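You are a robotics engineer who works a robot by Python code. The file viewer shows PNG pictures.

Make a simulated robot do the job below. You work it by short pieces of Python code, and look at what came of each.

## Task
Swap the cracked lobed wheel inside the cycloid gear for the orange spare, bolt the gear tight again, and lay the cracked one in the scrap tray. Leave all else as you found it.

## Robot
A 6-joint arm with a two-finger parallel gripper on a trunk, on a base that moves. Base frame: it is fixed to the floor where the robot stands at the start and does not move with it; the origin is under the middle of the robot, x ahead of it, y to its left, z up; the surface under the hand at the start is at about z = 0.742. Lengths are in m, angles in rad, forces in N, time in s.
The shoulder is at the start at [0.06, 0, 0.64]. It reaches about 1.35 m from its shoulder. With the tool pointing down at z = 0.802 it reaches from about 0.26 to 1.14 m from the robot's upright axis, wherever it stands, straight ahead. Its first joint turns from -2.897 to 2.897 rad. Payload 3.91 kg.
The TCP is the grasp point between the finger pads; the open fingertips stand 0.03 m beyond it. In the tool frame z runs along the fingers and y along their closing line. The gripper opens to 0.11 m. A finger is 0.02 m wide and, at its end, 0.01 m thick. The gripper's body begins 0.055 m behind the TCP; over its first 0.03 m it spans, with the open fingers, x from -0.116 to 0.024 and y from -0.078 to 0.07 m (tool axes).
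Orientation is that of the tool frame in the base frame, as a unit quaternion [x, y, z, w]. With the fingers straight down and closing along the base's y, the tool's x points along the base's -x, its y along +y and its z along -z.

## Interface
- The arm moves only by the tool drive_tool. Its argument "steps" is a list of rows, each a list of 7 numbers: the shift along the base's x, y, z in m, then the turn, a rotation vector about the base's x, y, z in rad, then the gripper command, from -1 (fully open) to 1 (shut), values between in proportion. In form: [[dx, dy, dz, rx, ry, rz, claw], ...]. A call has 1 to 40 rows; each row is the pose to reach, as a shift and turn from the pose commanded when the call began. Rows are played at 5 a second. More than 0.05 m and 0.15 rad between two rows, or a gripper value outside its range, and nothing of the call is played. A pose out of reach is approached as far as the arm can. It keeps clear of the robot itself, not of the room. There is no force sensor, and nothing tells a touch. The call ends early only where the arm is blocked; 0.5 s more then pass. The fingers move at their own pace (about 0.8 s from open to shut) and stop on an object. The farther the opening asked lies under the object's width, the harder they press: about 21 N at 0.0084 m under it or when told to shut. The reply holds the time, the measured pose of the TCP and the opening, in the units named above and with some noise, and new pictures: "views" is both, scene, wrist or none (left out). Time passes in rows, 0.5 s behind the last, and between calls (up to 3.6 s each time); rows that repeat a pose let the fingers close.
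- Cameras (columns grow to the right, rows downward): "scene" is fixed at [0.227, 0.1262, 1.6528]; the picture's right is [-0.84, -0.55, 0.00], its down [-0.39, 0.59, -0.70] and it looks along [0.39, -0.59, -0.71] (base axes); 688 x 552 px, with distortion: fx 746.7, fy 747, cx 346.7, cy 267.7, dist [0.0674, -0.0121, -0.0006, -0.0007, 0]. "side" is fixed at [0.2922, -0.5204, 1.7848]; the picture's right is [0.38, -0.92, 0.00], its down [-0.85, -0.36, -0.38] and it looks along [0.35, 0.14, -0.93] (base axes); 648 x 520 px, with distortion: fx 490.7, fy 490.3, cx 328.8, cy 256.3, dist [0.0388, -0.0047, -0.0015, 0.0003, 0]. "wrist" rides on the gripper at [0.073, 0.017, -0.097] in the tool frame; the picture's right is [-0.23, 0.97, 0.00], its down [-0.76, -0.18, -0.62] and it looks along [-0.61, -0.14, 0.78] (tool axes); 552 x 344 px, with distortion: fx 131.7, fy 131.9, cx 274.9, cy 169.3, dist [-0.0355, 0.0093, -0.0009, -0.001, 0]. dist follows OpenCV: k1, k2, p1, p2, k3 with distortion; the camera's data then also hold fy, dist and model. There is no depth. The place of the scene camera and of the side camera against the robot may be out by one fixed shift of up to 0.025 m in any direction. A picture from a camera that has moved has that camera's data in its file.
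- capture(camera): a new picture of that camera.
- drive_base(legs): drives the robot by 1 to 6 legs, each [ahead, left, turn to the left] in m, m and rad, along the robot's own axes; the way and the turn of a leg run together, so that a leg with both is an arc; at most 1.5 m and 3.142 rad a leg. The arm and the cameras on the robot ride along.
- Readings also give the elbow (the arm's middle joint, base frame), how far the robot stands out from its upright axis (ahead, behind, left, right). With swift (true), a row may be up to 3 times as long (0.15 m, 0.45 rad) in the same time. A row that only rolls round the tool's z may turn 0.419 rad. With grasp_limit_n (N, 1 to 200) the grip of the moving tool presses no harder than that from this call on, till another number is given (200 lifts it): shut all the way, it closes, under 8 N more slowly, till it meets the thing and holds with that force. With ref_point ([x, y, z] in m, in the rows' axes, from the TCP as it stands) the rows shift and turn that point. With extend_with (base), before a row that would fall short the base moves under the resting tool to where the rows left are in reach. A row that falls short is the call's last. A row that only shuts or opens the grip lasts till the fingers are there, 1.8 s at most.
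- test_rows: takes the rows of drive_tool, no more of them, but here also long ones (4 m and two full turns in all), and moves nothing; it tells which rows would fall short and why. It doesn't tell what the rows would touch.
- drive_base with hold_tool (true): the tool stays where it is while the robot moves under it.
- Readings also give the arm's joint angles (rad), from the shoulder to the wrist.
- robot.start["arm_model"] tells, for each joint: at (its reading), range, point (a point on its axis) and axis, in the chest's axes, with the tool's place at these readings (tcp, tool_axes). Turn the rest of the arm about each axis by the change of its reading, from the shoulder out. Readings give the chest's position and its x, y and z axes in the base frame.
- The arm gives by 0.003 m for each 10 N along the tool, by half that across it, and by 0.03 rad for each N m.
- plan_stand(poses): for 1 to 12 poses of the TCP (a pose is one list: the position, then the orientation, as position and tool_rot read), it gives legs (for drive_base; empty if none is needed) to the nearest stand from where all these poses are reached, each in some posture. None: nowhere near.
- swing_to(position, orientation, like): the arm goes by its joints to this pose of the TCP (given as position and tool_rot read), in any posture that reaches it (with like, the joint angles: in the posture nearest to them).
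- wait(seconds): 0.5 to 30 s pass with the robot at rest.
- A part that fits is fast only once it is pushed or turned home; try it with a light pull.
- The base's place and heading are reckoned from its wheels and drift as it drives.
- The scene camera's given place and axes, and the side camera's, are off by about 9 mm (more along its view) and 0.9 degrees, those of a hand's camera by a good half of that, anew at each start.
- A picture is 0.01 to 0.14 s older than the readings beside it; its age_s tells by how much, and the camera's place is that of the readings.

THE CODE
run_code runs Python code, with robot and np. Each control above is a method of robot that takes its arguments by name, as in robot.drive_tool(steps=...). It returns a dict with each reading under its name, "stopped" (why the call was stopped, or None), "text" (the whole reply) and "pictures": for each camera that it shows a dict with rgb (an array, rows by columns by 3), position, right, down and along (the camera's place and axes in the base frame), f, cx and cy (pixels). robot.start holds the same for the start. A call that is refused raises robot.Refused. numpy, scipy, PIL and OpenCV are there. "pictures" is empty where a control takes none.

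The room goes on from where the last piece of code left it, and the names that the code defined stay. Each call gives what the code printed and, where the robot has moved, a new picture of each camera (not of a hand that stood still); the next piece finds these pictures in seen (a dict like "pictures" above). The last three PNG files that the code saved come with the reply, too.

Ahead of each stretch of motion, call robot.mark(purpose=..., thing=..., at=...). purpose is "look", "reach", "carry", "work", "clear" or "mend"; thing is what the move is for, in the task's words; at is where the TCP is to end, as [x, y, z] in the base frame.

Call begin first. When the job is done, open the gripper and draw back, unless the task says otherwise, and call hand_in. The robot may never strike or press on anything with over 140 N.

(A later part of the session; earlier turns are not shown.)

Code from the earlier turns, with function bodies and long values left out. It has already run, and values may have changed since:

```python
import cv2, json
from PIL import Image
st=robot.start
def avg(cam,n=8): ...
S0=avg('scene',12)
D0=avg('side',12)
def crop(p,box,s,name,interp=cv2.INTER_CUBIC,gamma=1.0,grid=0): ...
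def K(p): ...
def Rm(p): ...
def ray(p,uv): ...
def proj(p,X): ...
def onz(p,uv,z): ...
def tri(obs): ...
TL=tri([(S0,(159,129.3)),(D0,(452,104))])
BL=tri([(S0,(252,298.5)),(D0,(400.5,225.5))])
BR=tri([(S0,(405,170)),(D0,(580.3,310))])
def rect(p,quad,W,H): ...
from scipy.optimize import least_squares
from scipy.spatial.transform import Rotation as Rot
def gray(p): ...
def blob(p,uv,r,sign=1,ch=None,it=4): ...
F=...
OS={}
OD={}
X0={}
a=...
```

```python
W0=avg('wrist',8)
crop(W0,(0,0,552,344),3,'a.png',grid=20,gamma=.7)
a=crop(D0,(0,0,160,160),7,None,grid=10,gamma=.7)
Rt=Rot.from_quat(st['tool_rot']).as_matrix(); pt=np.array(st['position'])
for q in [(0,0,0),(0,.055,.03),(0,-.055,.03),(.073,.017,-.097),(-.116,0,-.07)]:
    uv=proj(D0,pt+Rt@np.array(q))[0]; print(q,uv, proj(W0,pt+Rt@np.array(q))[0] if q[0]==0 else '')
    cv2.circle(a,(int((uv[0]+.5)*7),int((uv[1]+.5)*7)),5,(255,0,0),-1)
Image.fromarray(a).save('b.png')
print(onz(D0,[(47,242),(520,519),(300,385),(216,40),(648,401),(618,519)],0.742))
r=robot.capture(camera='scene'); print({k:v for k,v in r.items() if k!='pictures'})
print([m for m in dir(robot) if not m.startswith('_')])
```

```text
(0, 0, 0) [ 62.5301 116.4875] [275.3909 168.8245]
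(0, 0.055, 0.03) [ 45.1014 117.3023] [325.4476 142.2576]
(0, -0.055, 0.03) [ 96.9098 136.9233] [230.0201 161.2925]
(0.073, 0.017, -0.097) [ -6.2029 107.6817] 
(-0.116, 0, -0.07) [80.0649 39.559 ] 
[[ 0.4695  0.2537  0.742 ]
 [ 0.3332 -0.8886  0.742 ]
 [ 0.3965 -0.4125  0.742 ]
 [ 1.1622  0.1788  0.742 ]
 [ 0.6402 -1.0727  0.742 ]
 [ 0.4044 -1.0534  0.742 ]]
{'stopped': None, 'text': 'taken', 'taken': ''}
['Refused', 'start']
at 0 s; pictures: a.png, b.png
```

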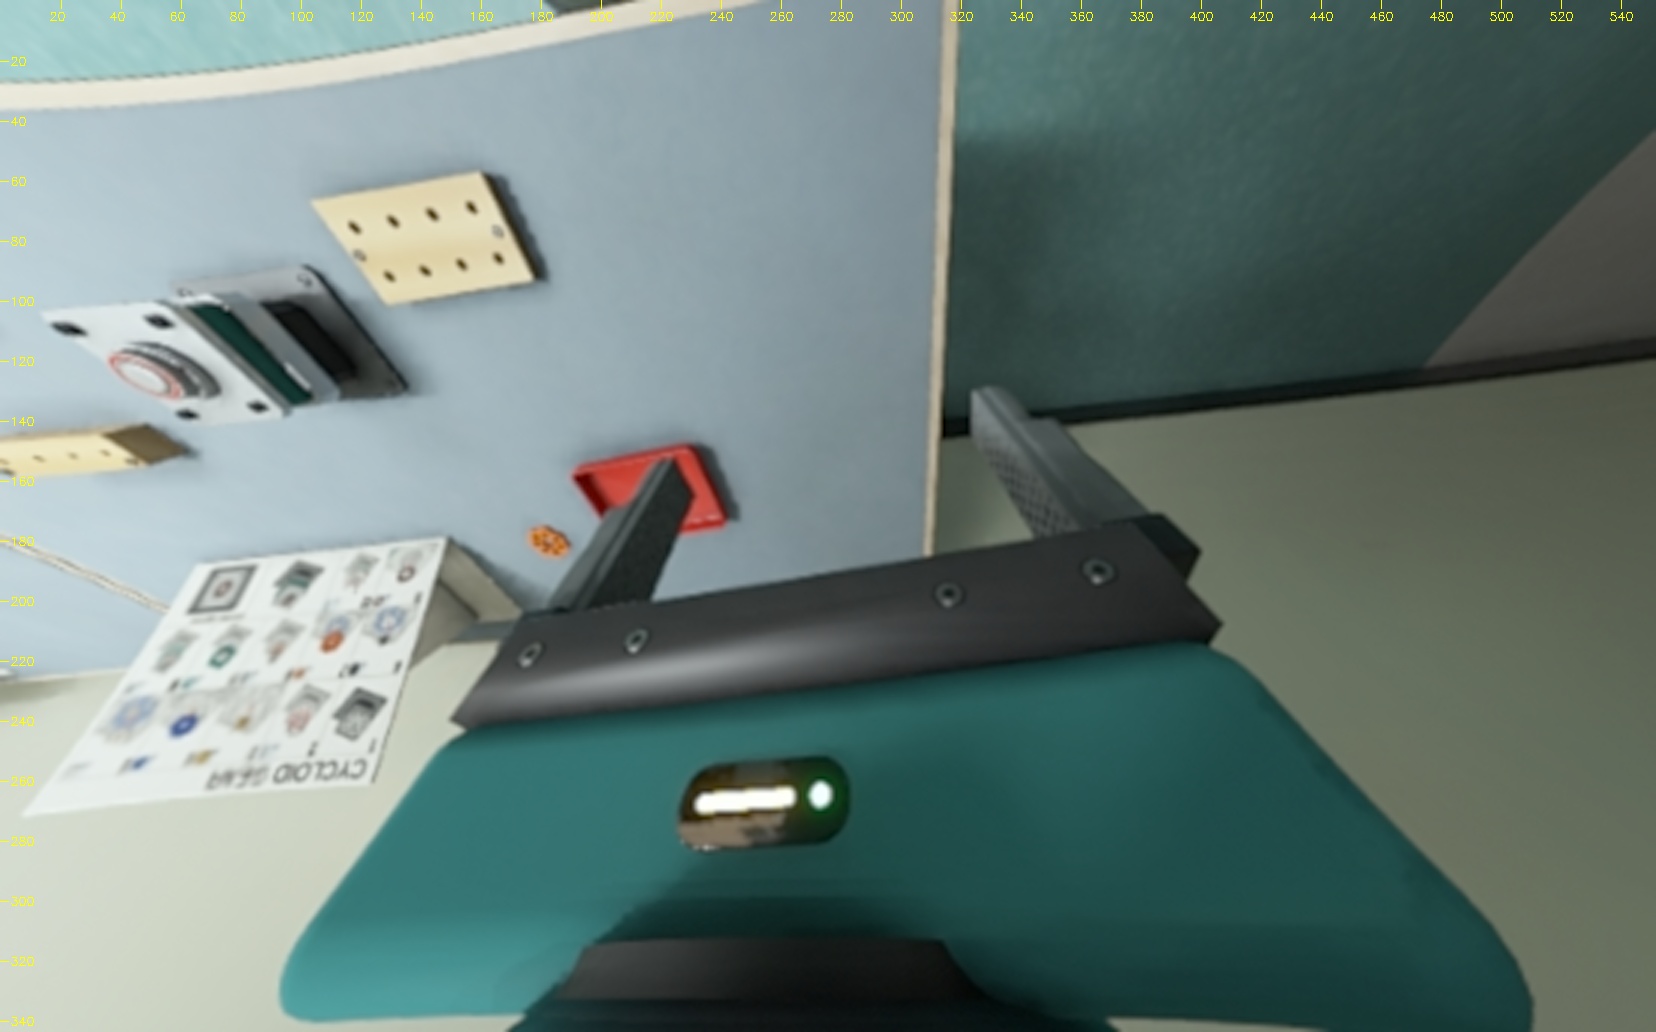

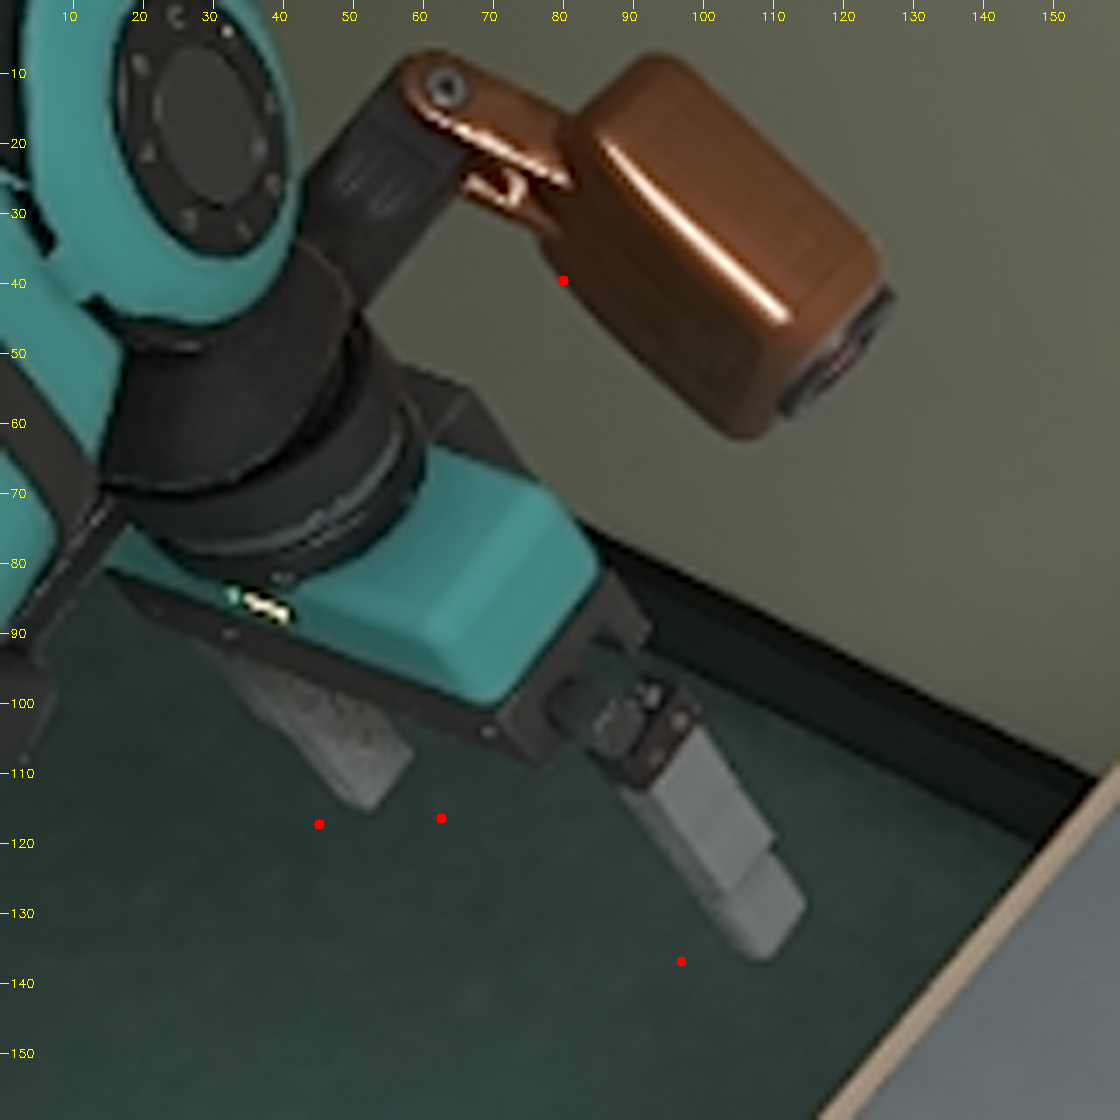

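```python
for i in range(5):
    p=robot.capture(camera='wrist')['pictures']['wrist']; print(p['position'],p['right'],p['down'],p['along'],p['age_s'])
for i in range(2):
    p=robot.capture(camera='scene')['pictures']['scene']; print(p['position'],p['right'],p['down'],p['along'],p['age_s'])
print(st['position'],st['tool_rot'],st['joint angles'])
AM=st['arm_model']; CH=np.array(st['chest position']); CA=np.array(st['chest axes']).T
def fk(q,allj=False):
    R=np.eye(3);t=np.zeros(3);pts=[]
    for i in range(7):
        pt=np.array(AM['point'][i]); pts.append(CH+CA@(R@pt+t))
        if i==2: continue
        ax=np.array(AM['axis'][i]); ax=ax/np.linalg.norm(ax)
        Ri=Rot.from_rotvec(ax*(q[i]-AM['at'][i])).as_matrix()
        t=R@(pt-Ri@pt)+t; R=R@Ri
    P=CH+CA@(R@np.array(AM['tcp'])+t); Q=CA@R@np.array(AM['tool_axes']).T
    return (P,Q,pts) if allj else (P,Q)
def ik(P,Q,q0):
    idx=[0,1,3,4,5,6]
    def f(x):
        q=np.zeros(7);q[idx]=x;p,r=fk(q); return np.r_[p-P,0.3*Rot.from_matrix(r@Q.T).as_rotvec()]
    s=least_squares(f,np.array(q0)[idx]); q=np.zeros(7);q[idx]=s.x; return q
def Rz(d): return Rot.from_euler('z',d,degrees=True).as_matrix()
def Rx(d): return Rot.from_euler('x',d,degrees=True).as_matrix()
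def Ry(d): return Rot.from_euler('y',d,degrees=True).as_matrix()
RD=np.diag([-1.,1,-1])
def down(yaw): return Rz(yaw)@RD
print(fk(AM['at']))
Qp=Ry(-30)@down(-88); print(Qp)
qp=ik(np.array([.42,-.74,.79]),Qp,AM['at']); print(qp)
for yaw in (30,45,60,75,90,120):
    Q=Rz(yaw)@Ry(90)@Qp
    P=np.array([.598,-.703,.81])+Rz(yaw)@np.array([0,.047,0])-.025*Q[:,2]
    q=ik(P,Q,qp); print(yaw,q,fk(q,True)[2][5])
```

```text
[0.5579 0.1525 1.1547] [ 0.2259  0.9741 -0.0011] [ 0.7632 -0.1763  0.6216] [ 0.6054 -0.1412 -0.7833] 0.016
[0.5579 0.1525 1.1547] [ 0.2259  0.9741 -0.0011] [ 0.7632 -0.1763  0.6216] [ 0.6054 -0.1412 -0.7833] 0.016
[0.5579 0.1525 1.1547] [ 0.2259  0.9741 -0.0011] [ 0.7632 -0.1763  0.6216] [ 0.6054 -0.1412 -0.7833] 0.016
[0.5579 0.1525 1.1547] [ 0.2259  0.9741 -0.0011] [ 0.7632 -0.1763  0.6216] [ 0.6054 -0.1412 -0.7833] 0.016
[0.5579 0.1525 1.1547] [ 0.2259  0.9741 -0.0011] [ 0.7632 -0.1763  0.6216] [ 0.6054 -0.1412 -0.7833] 0.016
[0.227  0.1262 1.6528] [-0.8366 -0.5479  0.    ] [-0.389   0.594  -0.7041] [ 0.3858 -0.5891 -0.7101] 0.046
[0.227  0.1262 1.6528] [-0.8366 -0.5479  0.    ] [-0.389   0.594  -0.7041] [ 0.3858 -0.5891 -0.7101] 0.046
[0.6328, 0.1355, 1.0572] [0.0, 1.0, 0.0, -0.001] [-0.232, -0.017, 0.0, 1.616, 0.0, 1.541, 0.232]
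(array([0.6288, 0.1343, 1.0595]), array([[-1.   ,  0.   ,  0.002],
       [-0.   ,  1.   ,  0.   ],
       [-0.002,  0.   , -1.   ]]))
[[-0.0302  0.8655  0.5   ]
 [ 0.9994  0.0349  0.    ]
 [-0.0174  0.4997 -0.866 ]]
[1.236  0.3972 0.     1.6322 0.591  1.0112 0.0049]
30 [ 0.686   0.5919  0.      1.3987 -0.9484  1.6465  0.5071] [ 0.747  -0.5627  0.925 ]
45 [ 0.6861  0.505   0.      1.5447 -1.0597  1.4159  0.4301] [ 0.7056 -0.5289  0.925 ]
60 [ 0.7039  0.4253  0.      1.6732 -1.1773  1.1745  0.3644] [ 0.6569 -0.507   0.925 ]
75 [ 0.7413  0.3572  0.      1.7786 -1.3061  0.9208  0.3097] [ 0.6042 -0.4984  0.925 ]
90 [ 0.798   0.306   0.      1.8549 -1.455   0.6544  0.2731] [ 0.551  -0.5038  0.925 ]
120 [ 0.9479  0.2741  0.      1.9008  0.8334 -0.1164 -2.386 ] [ 0.4578 -0.5539  0.925 ]
at 0 s; pictures: none, as the robot has not moved
```

```python
from scipy.spatial.transform import Slerp
CP=np.array(st['position'],float); CR=RD.copy(); CW=0.11
LOG=[]
def claw(w): return float(np.clip(1-2*w/0.11,-1,1))
def rv(A): return Rot.from_matrix(A).as_rotvec()
def ex(v): return Rot.from_rotvec(v).as_matrix()
def play(poses,views='none',show=True,**kw):
    """poses: list of (P,R,w) absolute commanded poses"""
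    global CP,CR,CW,MP,MR,MW,last
    for i0 in range(0,len(poses),40):
        ch=poses[i0:i0+40]
        rows=[[float(x) for x in np.r_[P-CP,rv(R@CR.T),claw(w)]] for P,R,w in ch]
        r=robot.drive_tool(steps=rows,views=views,**kw); last=r
        CP,CR,CW=np.array(ch[-1][0],float),np.array(ch[-1][1]),ch[-1][2]
        MP=np.array(r['position']); MR=Rot.from_quat(r['tool_rot']).as_matrix(); MW=r['gripper_width']
        LOG.append(dict(t=r['t'],CP=CP.copy(),CR=CR.copy(),CW=CW,MP=MP,MR=MR,MW=MW,q=r['joint angles']))
        if show: print('t',r['t'],'pos',MP,'err mm',np.round((MP-CP)*1e3,1),'rot mrad',np.round(rv(MR@CR.T)*1e3,0),'w',MW,'q',r['joint angles'])
        if r['stopped']: print('STOPPED',r['stopped'],r['text']); raise RuntimeError('stopped')
    return r
def path(wps,v=0.04,w=0.12,blend=1,ease=True,start=None):
    """wps: list of (P,R,width[,v]); rows along the polyline, corners rounded, eased at the ends"""
    pts=[start or (CP,CR,CW)]
    for x in wps:
        P=pts[-1][0] if x[0] is None else np.array(x[0],float); R=pts[-1][1] if x[1] is None else x[1]; g=pts[-1][2] if x[2] is None else x[2]
        pts.append((P,R,g,x[3] if len(x)>3 else v))
    T=[0]
    for a,b in zip(pts,pts[1:]):
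        dv=rv(b[1]@a[1].T); T.append(T[-1]+max(np.linalg.norm(b[0]-a[0])/b[3],np.linalg.norm(dv)/w,abs(b[2]-a[2])/0.03,0.3))
    T=np.array(T); sl=Slerp(T,Rot.from_matrix([p[1] for p in pts])); PP=np.array([p[0] for p in pts]); GG=np.array([p[2] for p in pts])
    n=int(np.ceil(T[-1]+(1 if ease and T[-1]>2 else 0)-1e-6))
    inc=np.ones(n)
    if ease and T[-1]>2: inc[0]=inc[-1]=.5
    ts=np.minimum(np.cumsum(inc)/inc.sum()*T[-1],T[-1])
    return [(np.array([np.interp(t,T,PP[:,i]) for i in range(3)]),sl(t).as_matrix(),float(np.interp(t,T,GG))) for t in ts]
def go(wps,v=0.04,w=0.12,hold=0,**kw):
    ps=path(wps,v,w); ps+= [ps[-1]]*hold
    return play(ps,**kw)
def mark(purpose,thing,at): robot.mark(purpose=purpose,thing=thing,at=[float(x) for x in at])
SH={}
def shot(name,n=4,cams=('wrist','scene','side')):
    d=dict(LOG[-1]) if LOG else dict(CP=CP.copy(),CR=CR.copy(),MP=pt,MR=Rt,MW=.11,CW=.11)
    for c in cams: d[c]=avg(c,n)
    SH[name]=d; return d
SH['s0']=dict(CP=CP.copy(),CR=CR.copy(),MP=pt,MR=Rt,MW=.11,CW=.11,wrist=W0,scene=S0,side=D0)
mark('reach','hex key',[0.43,-0.74,0.79])
r=go([([0.60,-0.10,0.99],down(-22),0.10),([0.565,-0.30,0.925],down(-45),0.08)])
print(r['text'])
d=shot('s1'); crop(d['wrist'],(0,0,552,260),3,'a.png',grid=20,gamma=.8)
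```

```text
t 4.2 pos [ 0.5644 -0.2998  0.9263] err mm [-0.6  0.2  1.3] rot mrad [-2.  5.  1.] w 0.0798 q [0.538, -0.003, 0.0, 1.843, -0.002, 1.302, 0.246]
t: 4.2
position: [0.5644, -0.2998, 0.9263]
tool_rot: [0.382, 0.924, -0.002, -0.002]
gripper_width: 0.0798
joint angles: [0.538, -0.003, 0.0, 1.843, -0.002, 1.302, 0.246]
elbow: [0.0982, -0.0216, 1.2329]
joints allow a turn about the tool's z of: [2.618, -3.142]
robot x, y, heading: [-0.0021, -0.0008, -0.001]
stands out: [0.652, 0.305, 0.305, 0.447]
chest position: [0.0622, -0.0008, 0.6389]
chest axes: [[1.0, 0.0, -0.0027], [0.0, 1.0, 0.001], [0.0027, -0.001, 1.0]]
at 4 s; pictures: scene, wrist, side, a.png
```

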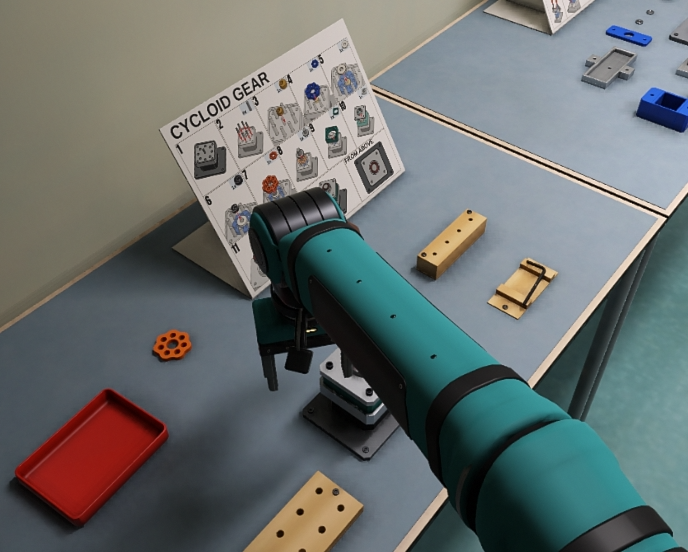

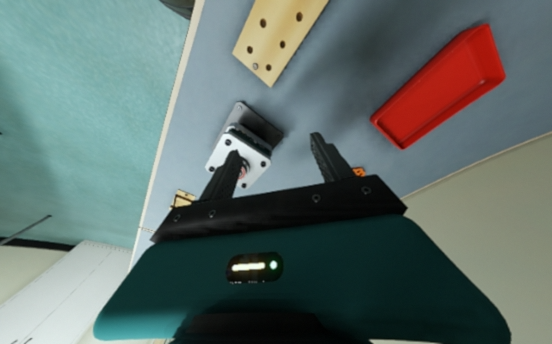

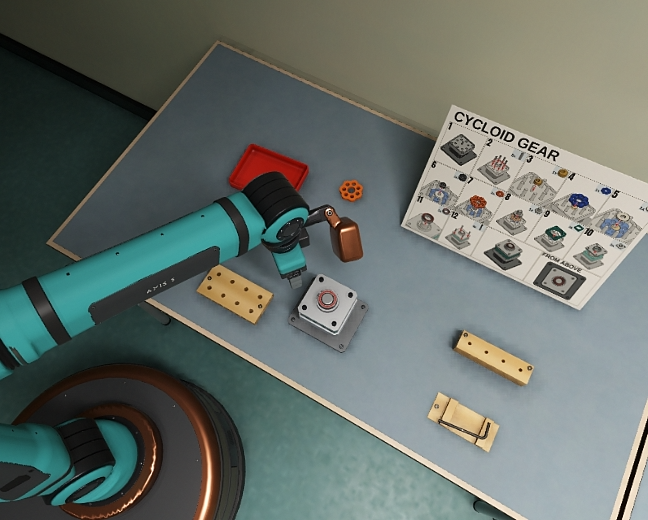

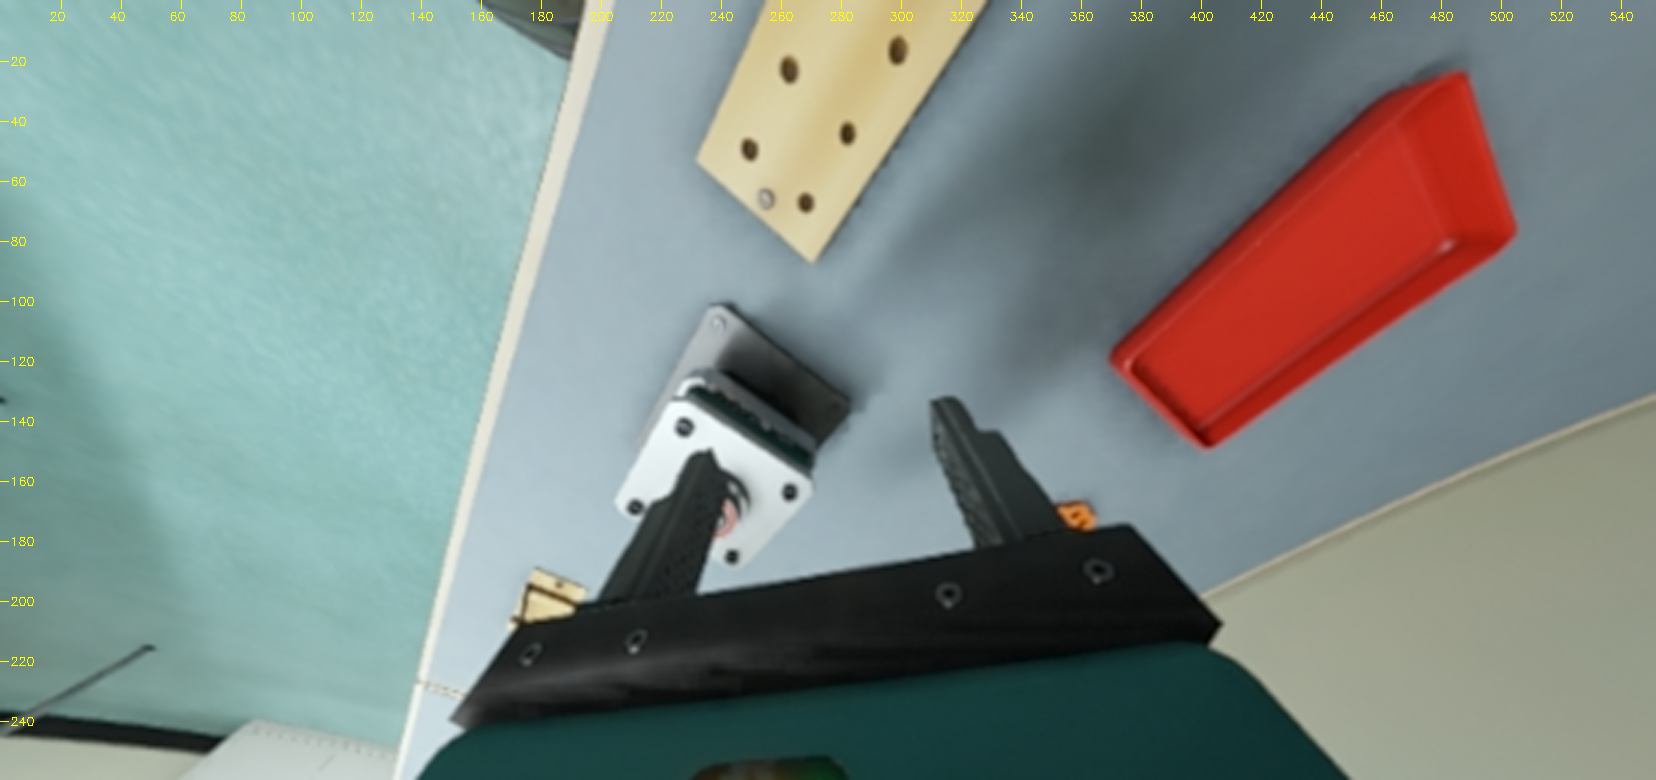

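```python
r=go([([0.54,-0.475,0.915],down(-68),0.05)])
d=shot('s2'); crop(d['wrist'],(130,0,420,200),5.5,'a.png',grid=10,gamma=.8)
p=d['wrist']; print(p['position'],Rm(p))
```

```text
t 6.0 pos [ 0.5364 -0.4768  0.9166] err mm [-3.6 -1.8  1.6] rot mrad [ 2. -1. -2.] w 0.0506 q [0.787, 0.141, 0.0, 1.688, 0.002, 1.309, 0.401]
[ 0.5244 -0.4037  1.0137] [[ 0.9882  0.1533  0.0002]
 [ 0.1199 -0.7739  0.6219]
 [ 0.0955 -0.6145 -0.7831]]
at 6 s; pictures: scene, wrist, side, a.png
```

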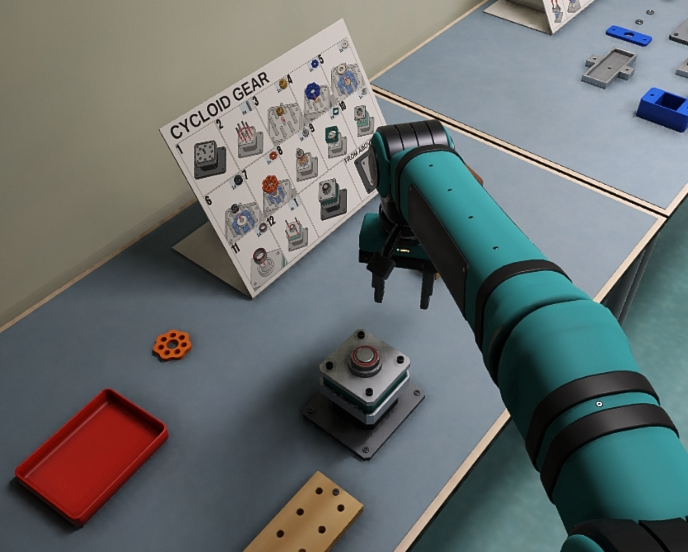

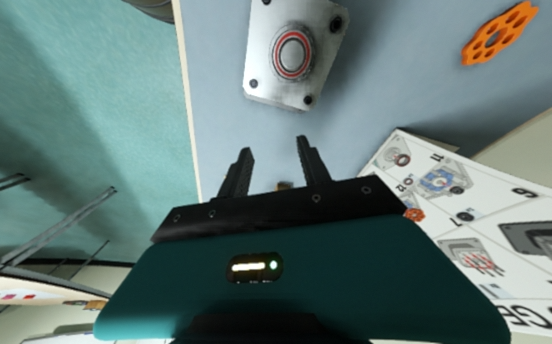

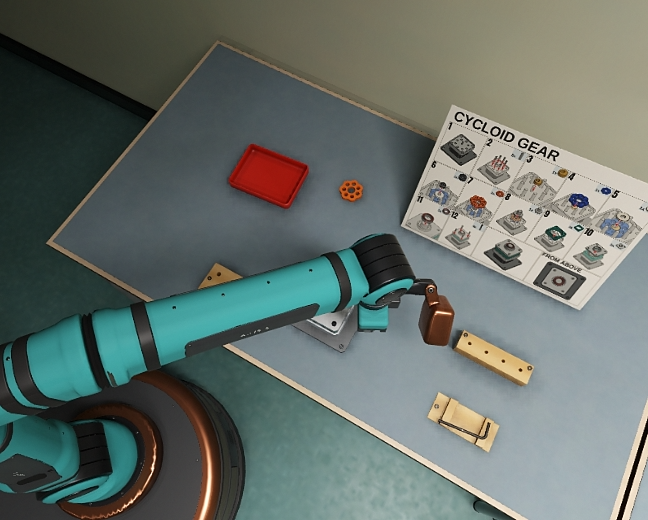

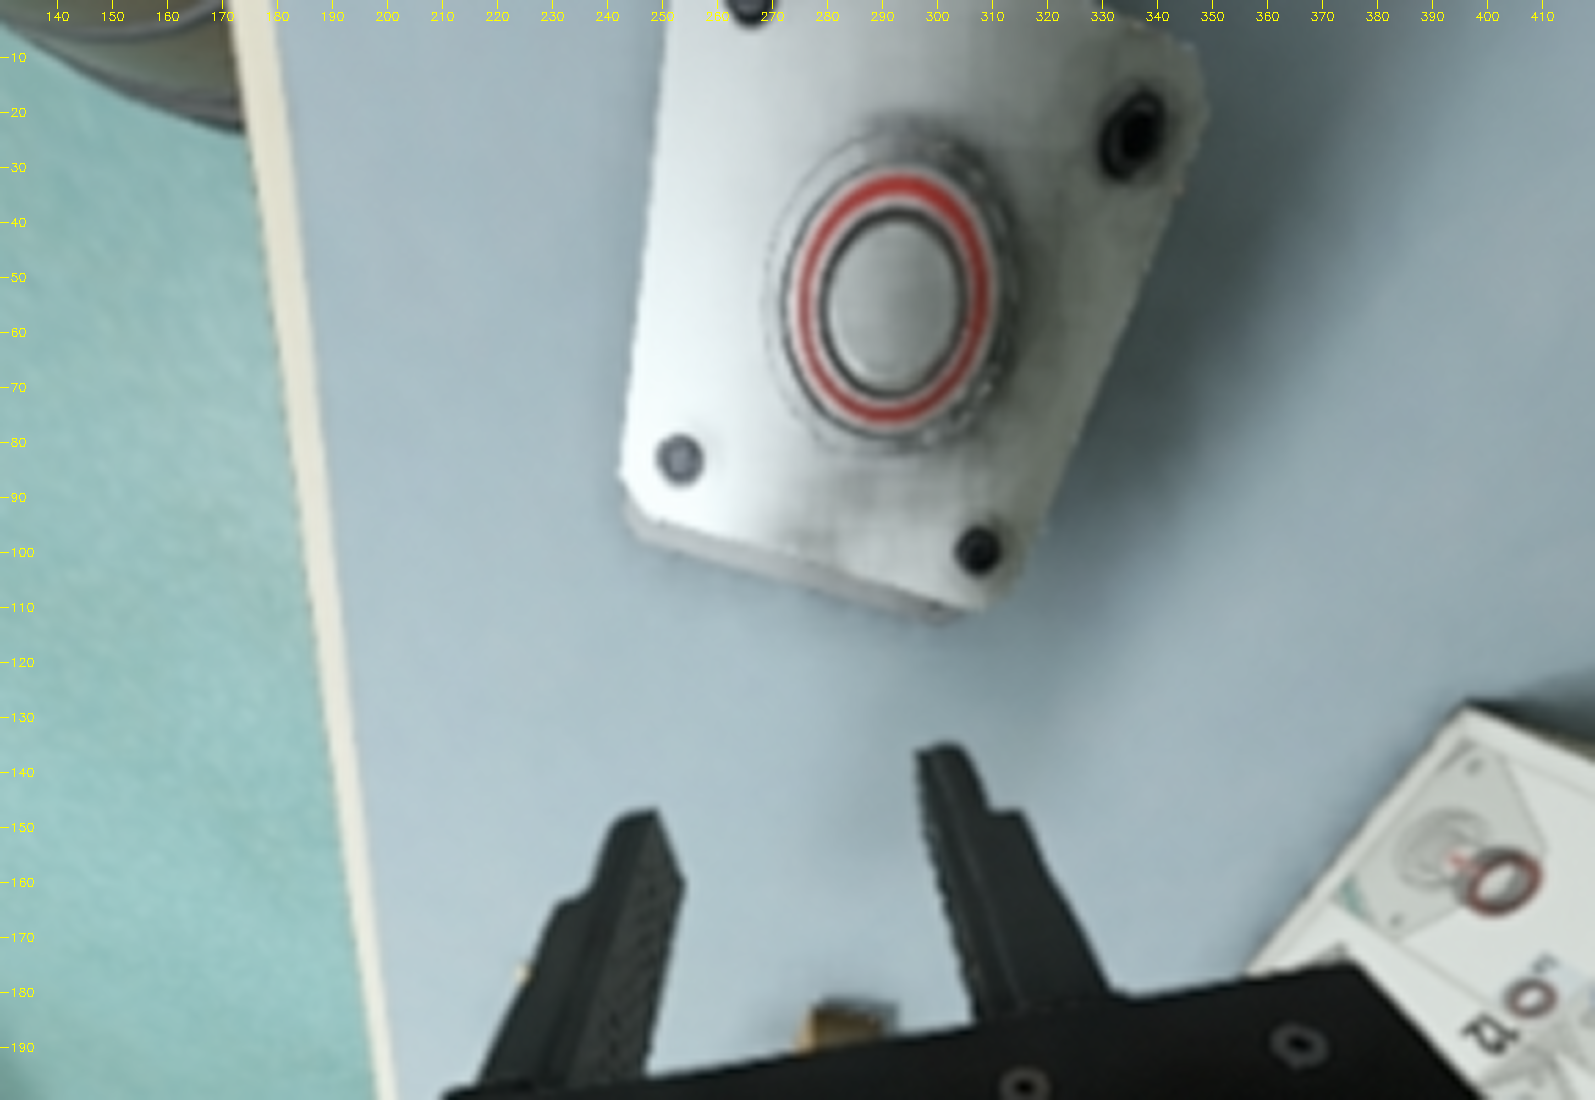

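```python
for i in range(2):
    p=robot.capture(camera='wrist')['pictures']['wrist']; print(p['position'],p['right'],p['down'],p['along'],p['age_s'])
p=seen['wrist']; print(p['position'],p['right'],p['down'],p['along'],p['age_s'])
for k in SH:
    d=SH[k];p=d['wrist']; print(k,d['MR'].T@(p['position']-d['MP']),d['CR'].T@(p['position']-d['CP']), Rot.from_matrix(d['CR'].T@Rm(p).T).as_rotvec(),Rot.from_matrix(d['MR'].T@Rm(p).T).as_rotvec())
    if 'q' in d: print('fk',fk(d['q'])[0]-d['CP'],rv(fk(d['q'])[1]@d['CR'].T))
print(last['text'])
```

```text
[ 0.5244 -0.4037  1.0137] [0.9882 0.1533 0.0002] [ 0.1199 -0.7739  0.6219] [ 0.0955 -0.6145 -0.7831] 0.033
[ 0.5244 -0.4037  1.0137] [0.9882 0.1533 0.0002] [ 0.1199 -0.7739  0.6219] [ 0.0955 -0.6145 -0.7831] 0.033
[ 0.5244 -0.4037  1.0137] [0.9882 0.1533 0.0002] [ 0.1199 -0.7739  0.6219] [ 0.0955 -0.6145 -0.7831] 0.033
s0 [ 0.0751  0.017  -0.0974] [ 0.0749  0.017  -0.0975] [-0.4762 -0.6012  1.7223] [-0.478  -0.6026  1.7221]
s1 [ 0.0743  0.0143 -0.0967] [ 0.0747  0.0144 -0.0981] [-0.4744 -0.6026  1.7214] [-0.4797 -0.6002  1.7244]
fk [-0.0034 -0.0001  0.0016] [-0.0013  0.0014  0.0019]
s2 [ 0.0724  0.0162 -0.097 ] [ 0.072   0.0122 -0.0987] [-0.4771 -0.6014  1.7248] [-0.4775 -0.6027  1.7216]
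fk [-0.0061 -0.0001  0.005 ] [-0.001  -0.0038 -0.0017]
t: 6.0
position: [0.5364, -0.4768, 0.9166]
tool_rot: [0.56, 0.828, 0.001, 0.0]
gripper_width: 0.0506
joint angles: [0.787, 0.141, 0.0, 1.688, 0.002, 1.309, 0.401]
elbow: [0.1517, -0.0907, 1.2206]
joints allow a turn about the tool's z of: [2.618, -3.316]
robot x, y, heading: [-0.0021, -0.0008, -0.001]
stands out: [0.603, 0.305, 0.305, 0.619]
chest position: [0.0623, -0.0013, 0.6389]
chest axes: [[1.0, 0.0, -0.0029], [0.0, 1.0, 0.002], [0.0029, -0.002, 1.0]]
at 6 s; pictures: none, as the robot has not moved
```

```python
Qk=down(-87.5)@Rx(-30); print(Qk)
kp=np.array([0.4335,-0.7395,0.769])
pre=kp-Qk[:,2]*(0.025+0.05)
print(pre)
r=go([([0.47,-0.63,0.895],down(-80)@Rx(-15),0.03),(pre,Qk,0.02)])
d=shot('s3'); crop(d['wrist'],(170,0,460,200),5.5,'a.png',grid=10,gamma=.8)
p=d['wrist']; print(d['CR'].T@(p['position']-d['CP']))
```

```text
[[-0.0436  0.8652  0.4995]
 [ 0.999   0.0378  0.0218]
 [ 0.      0.5    -0.866 ]]
[ 0.396  -0.7411  0.834 ]
t 8.6 pos [ 0.3954 -0.7433  0.8338] err mm [-0.6 -2.2 -0.2] rot mrad [ 4. -2.  0.] w 0.0197 q [1.271, 0.365, 0.0, 1.592, 0.572, 1.112, 0.016]
[ 0.0702  0.0142 -0.0989]
at 9 s; pictures: scene, wrist, side, a.png
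```

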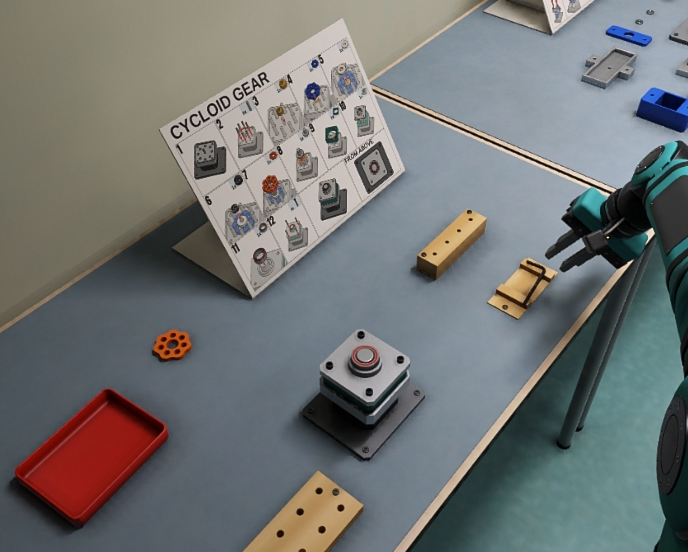

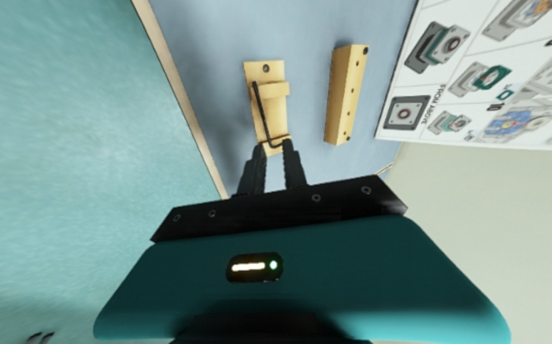

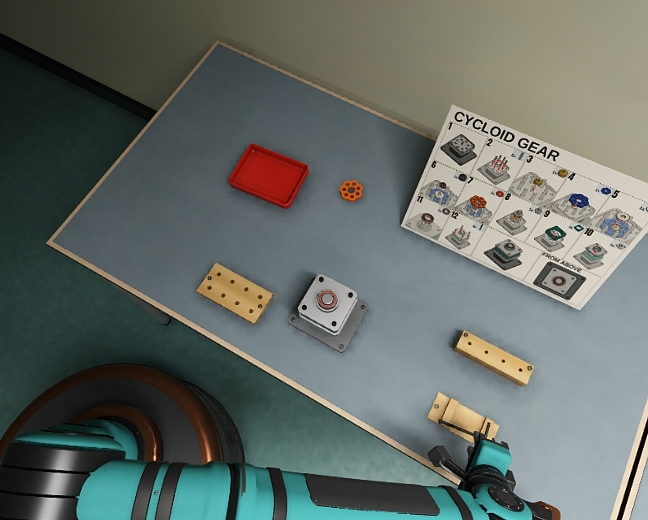

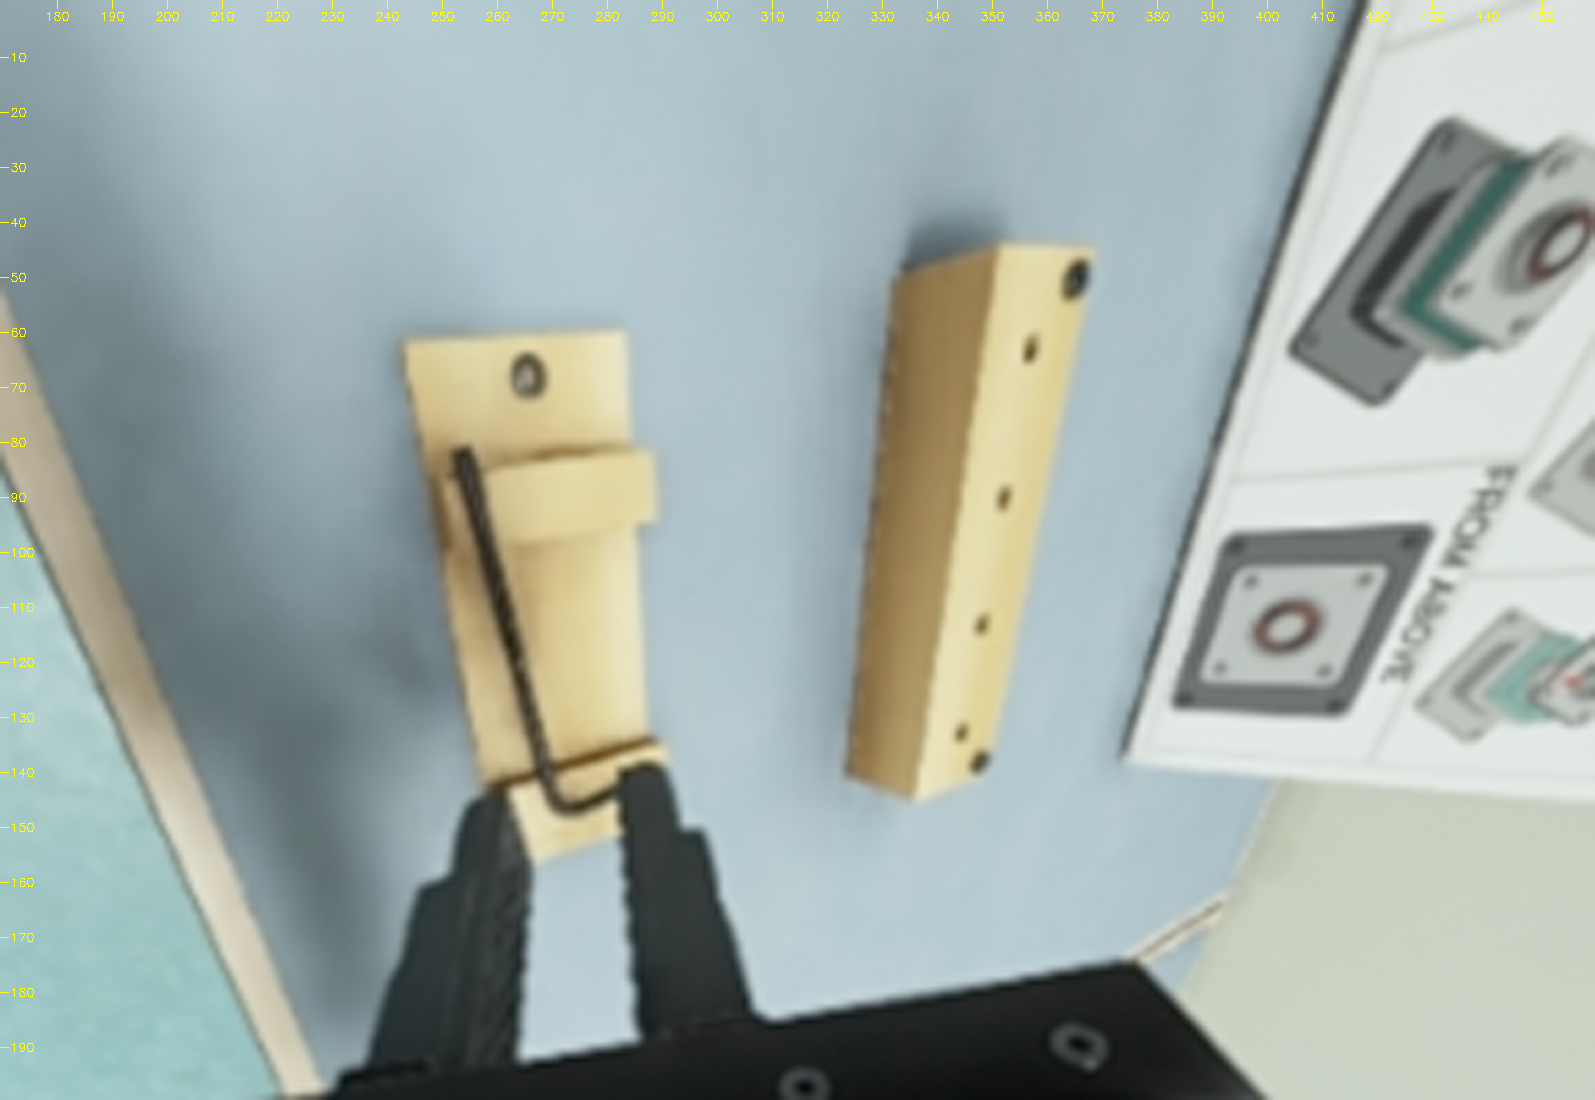

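```python
a=crop(SH['s1']['scene'],(250,345,310,400),10,None,grid=10,gamma=.6)
b=crop(SH['s2']['scene'],(365,265,445,320),10,None,grid=10,gamma=.6)
c=crop(SH['s3']['scene'],(515,225,595,280),10,None,grid=10,gamma=.6)
e=crop(SH['s1']['side'],(270,245,330,300),10,None,grid=10,gamma=.6)
Image.fromarray(np.vstack([np.hstack([a,b]),np.hstack([e,c])])).save('a.png')
ims=[crop(SH[k]['wrist'],(210,120,350,175),10,None,grid=10,gamma=.5) for k in ('s0','s1')]
Image.fromarray(np.vstack(ims)).save('b.png')
ims=[crop(SH[k]['wrist'],(210,120,350,175),10,None,grid=10,gamma=.5) for k in ('s2','s3')]
Image.fromarray(np.vstack(ims)).save('c.png')
```

```text
at 9 s; pictures: a.png, b.png, c.png
```

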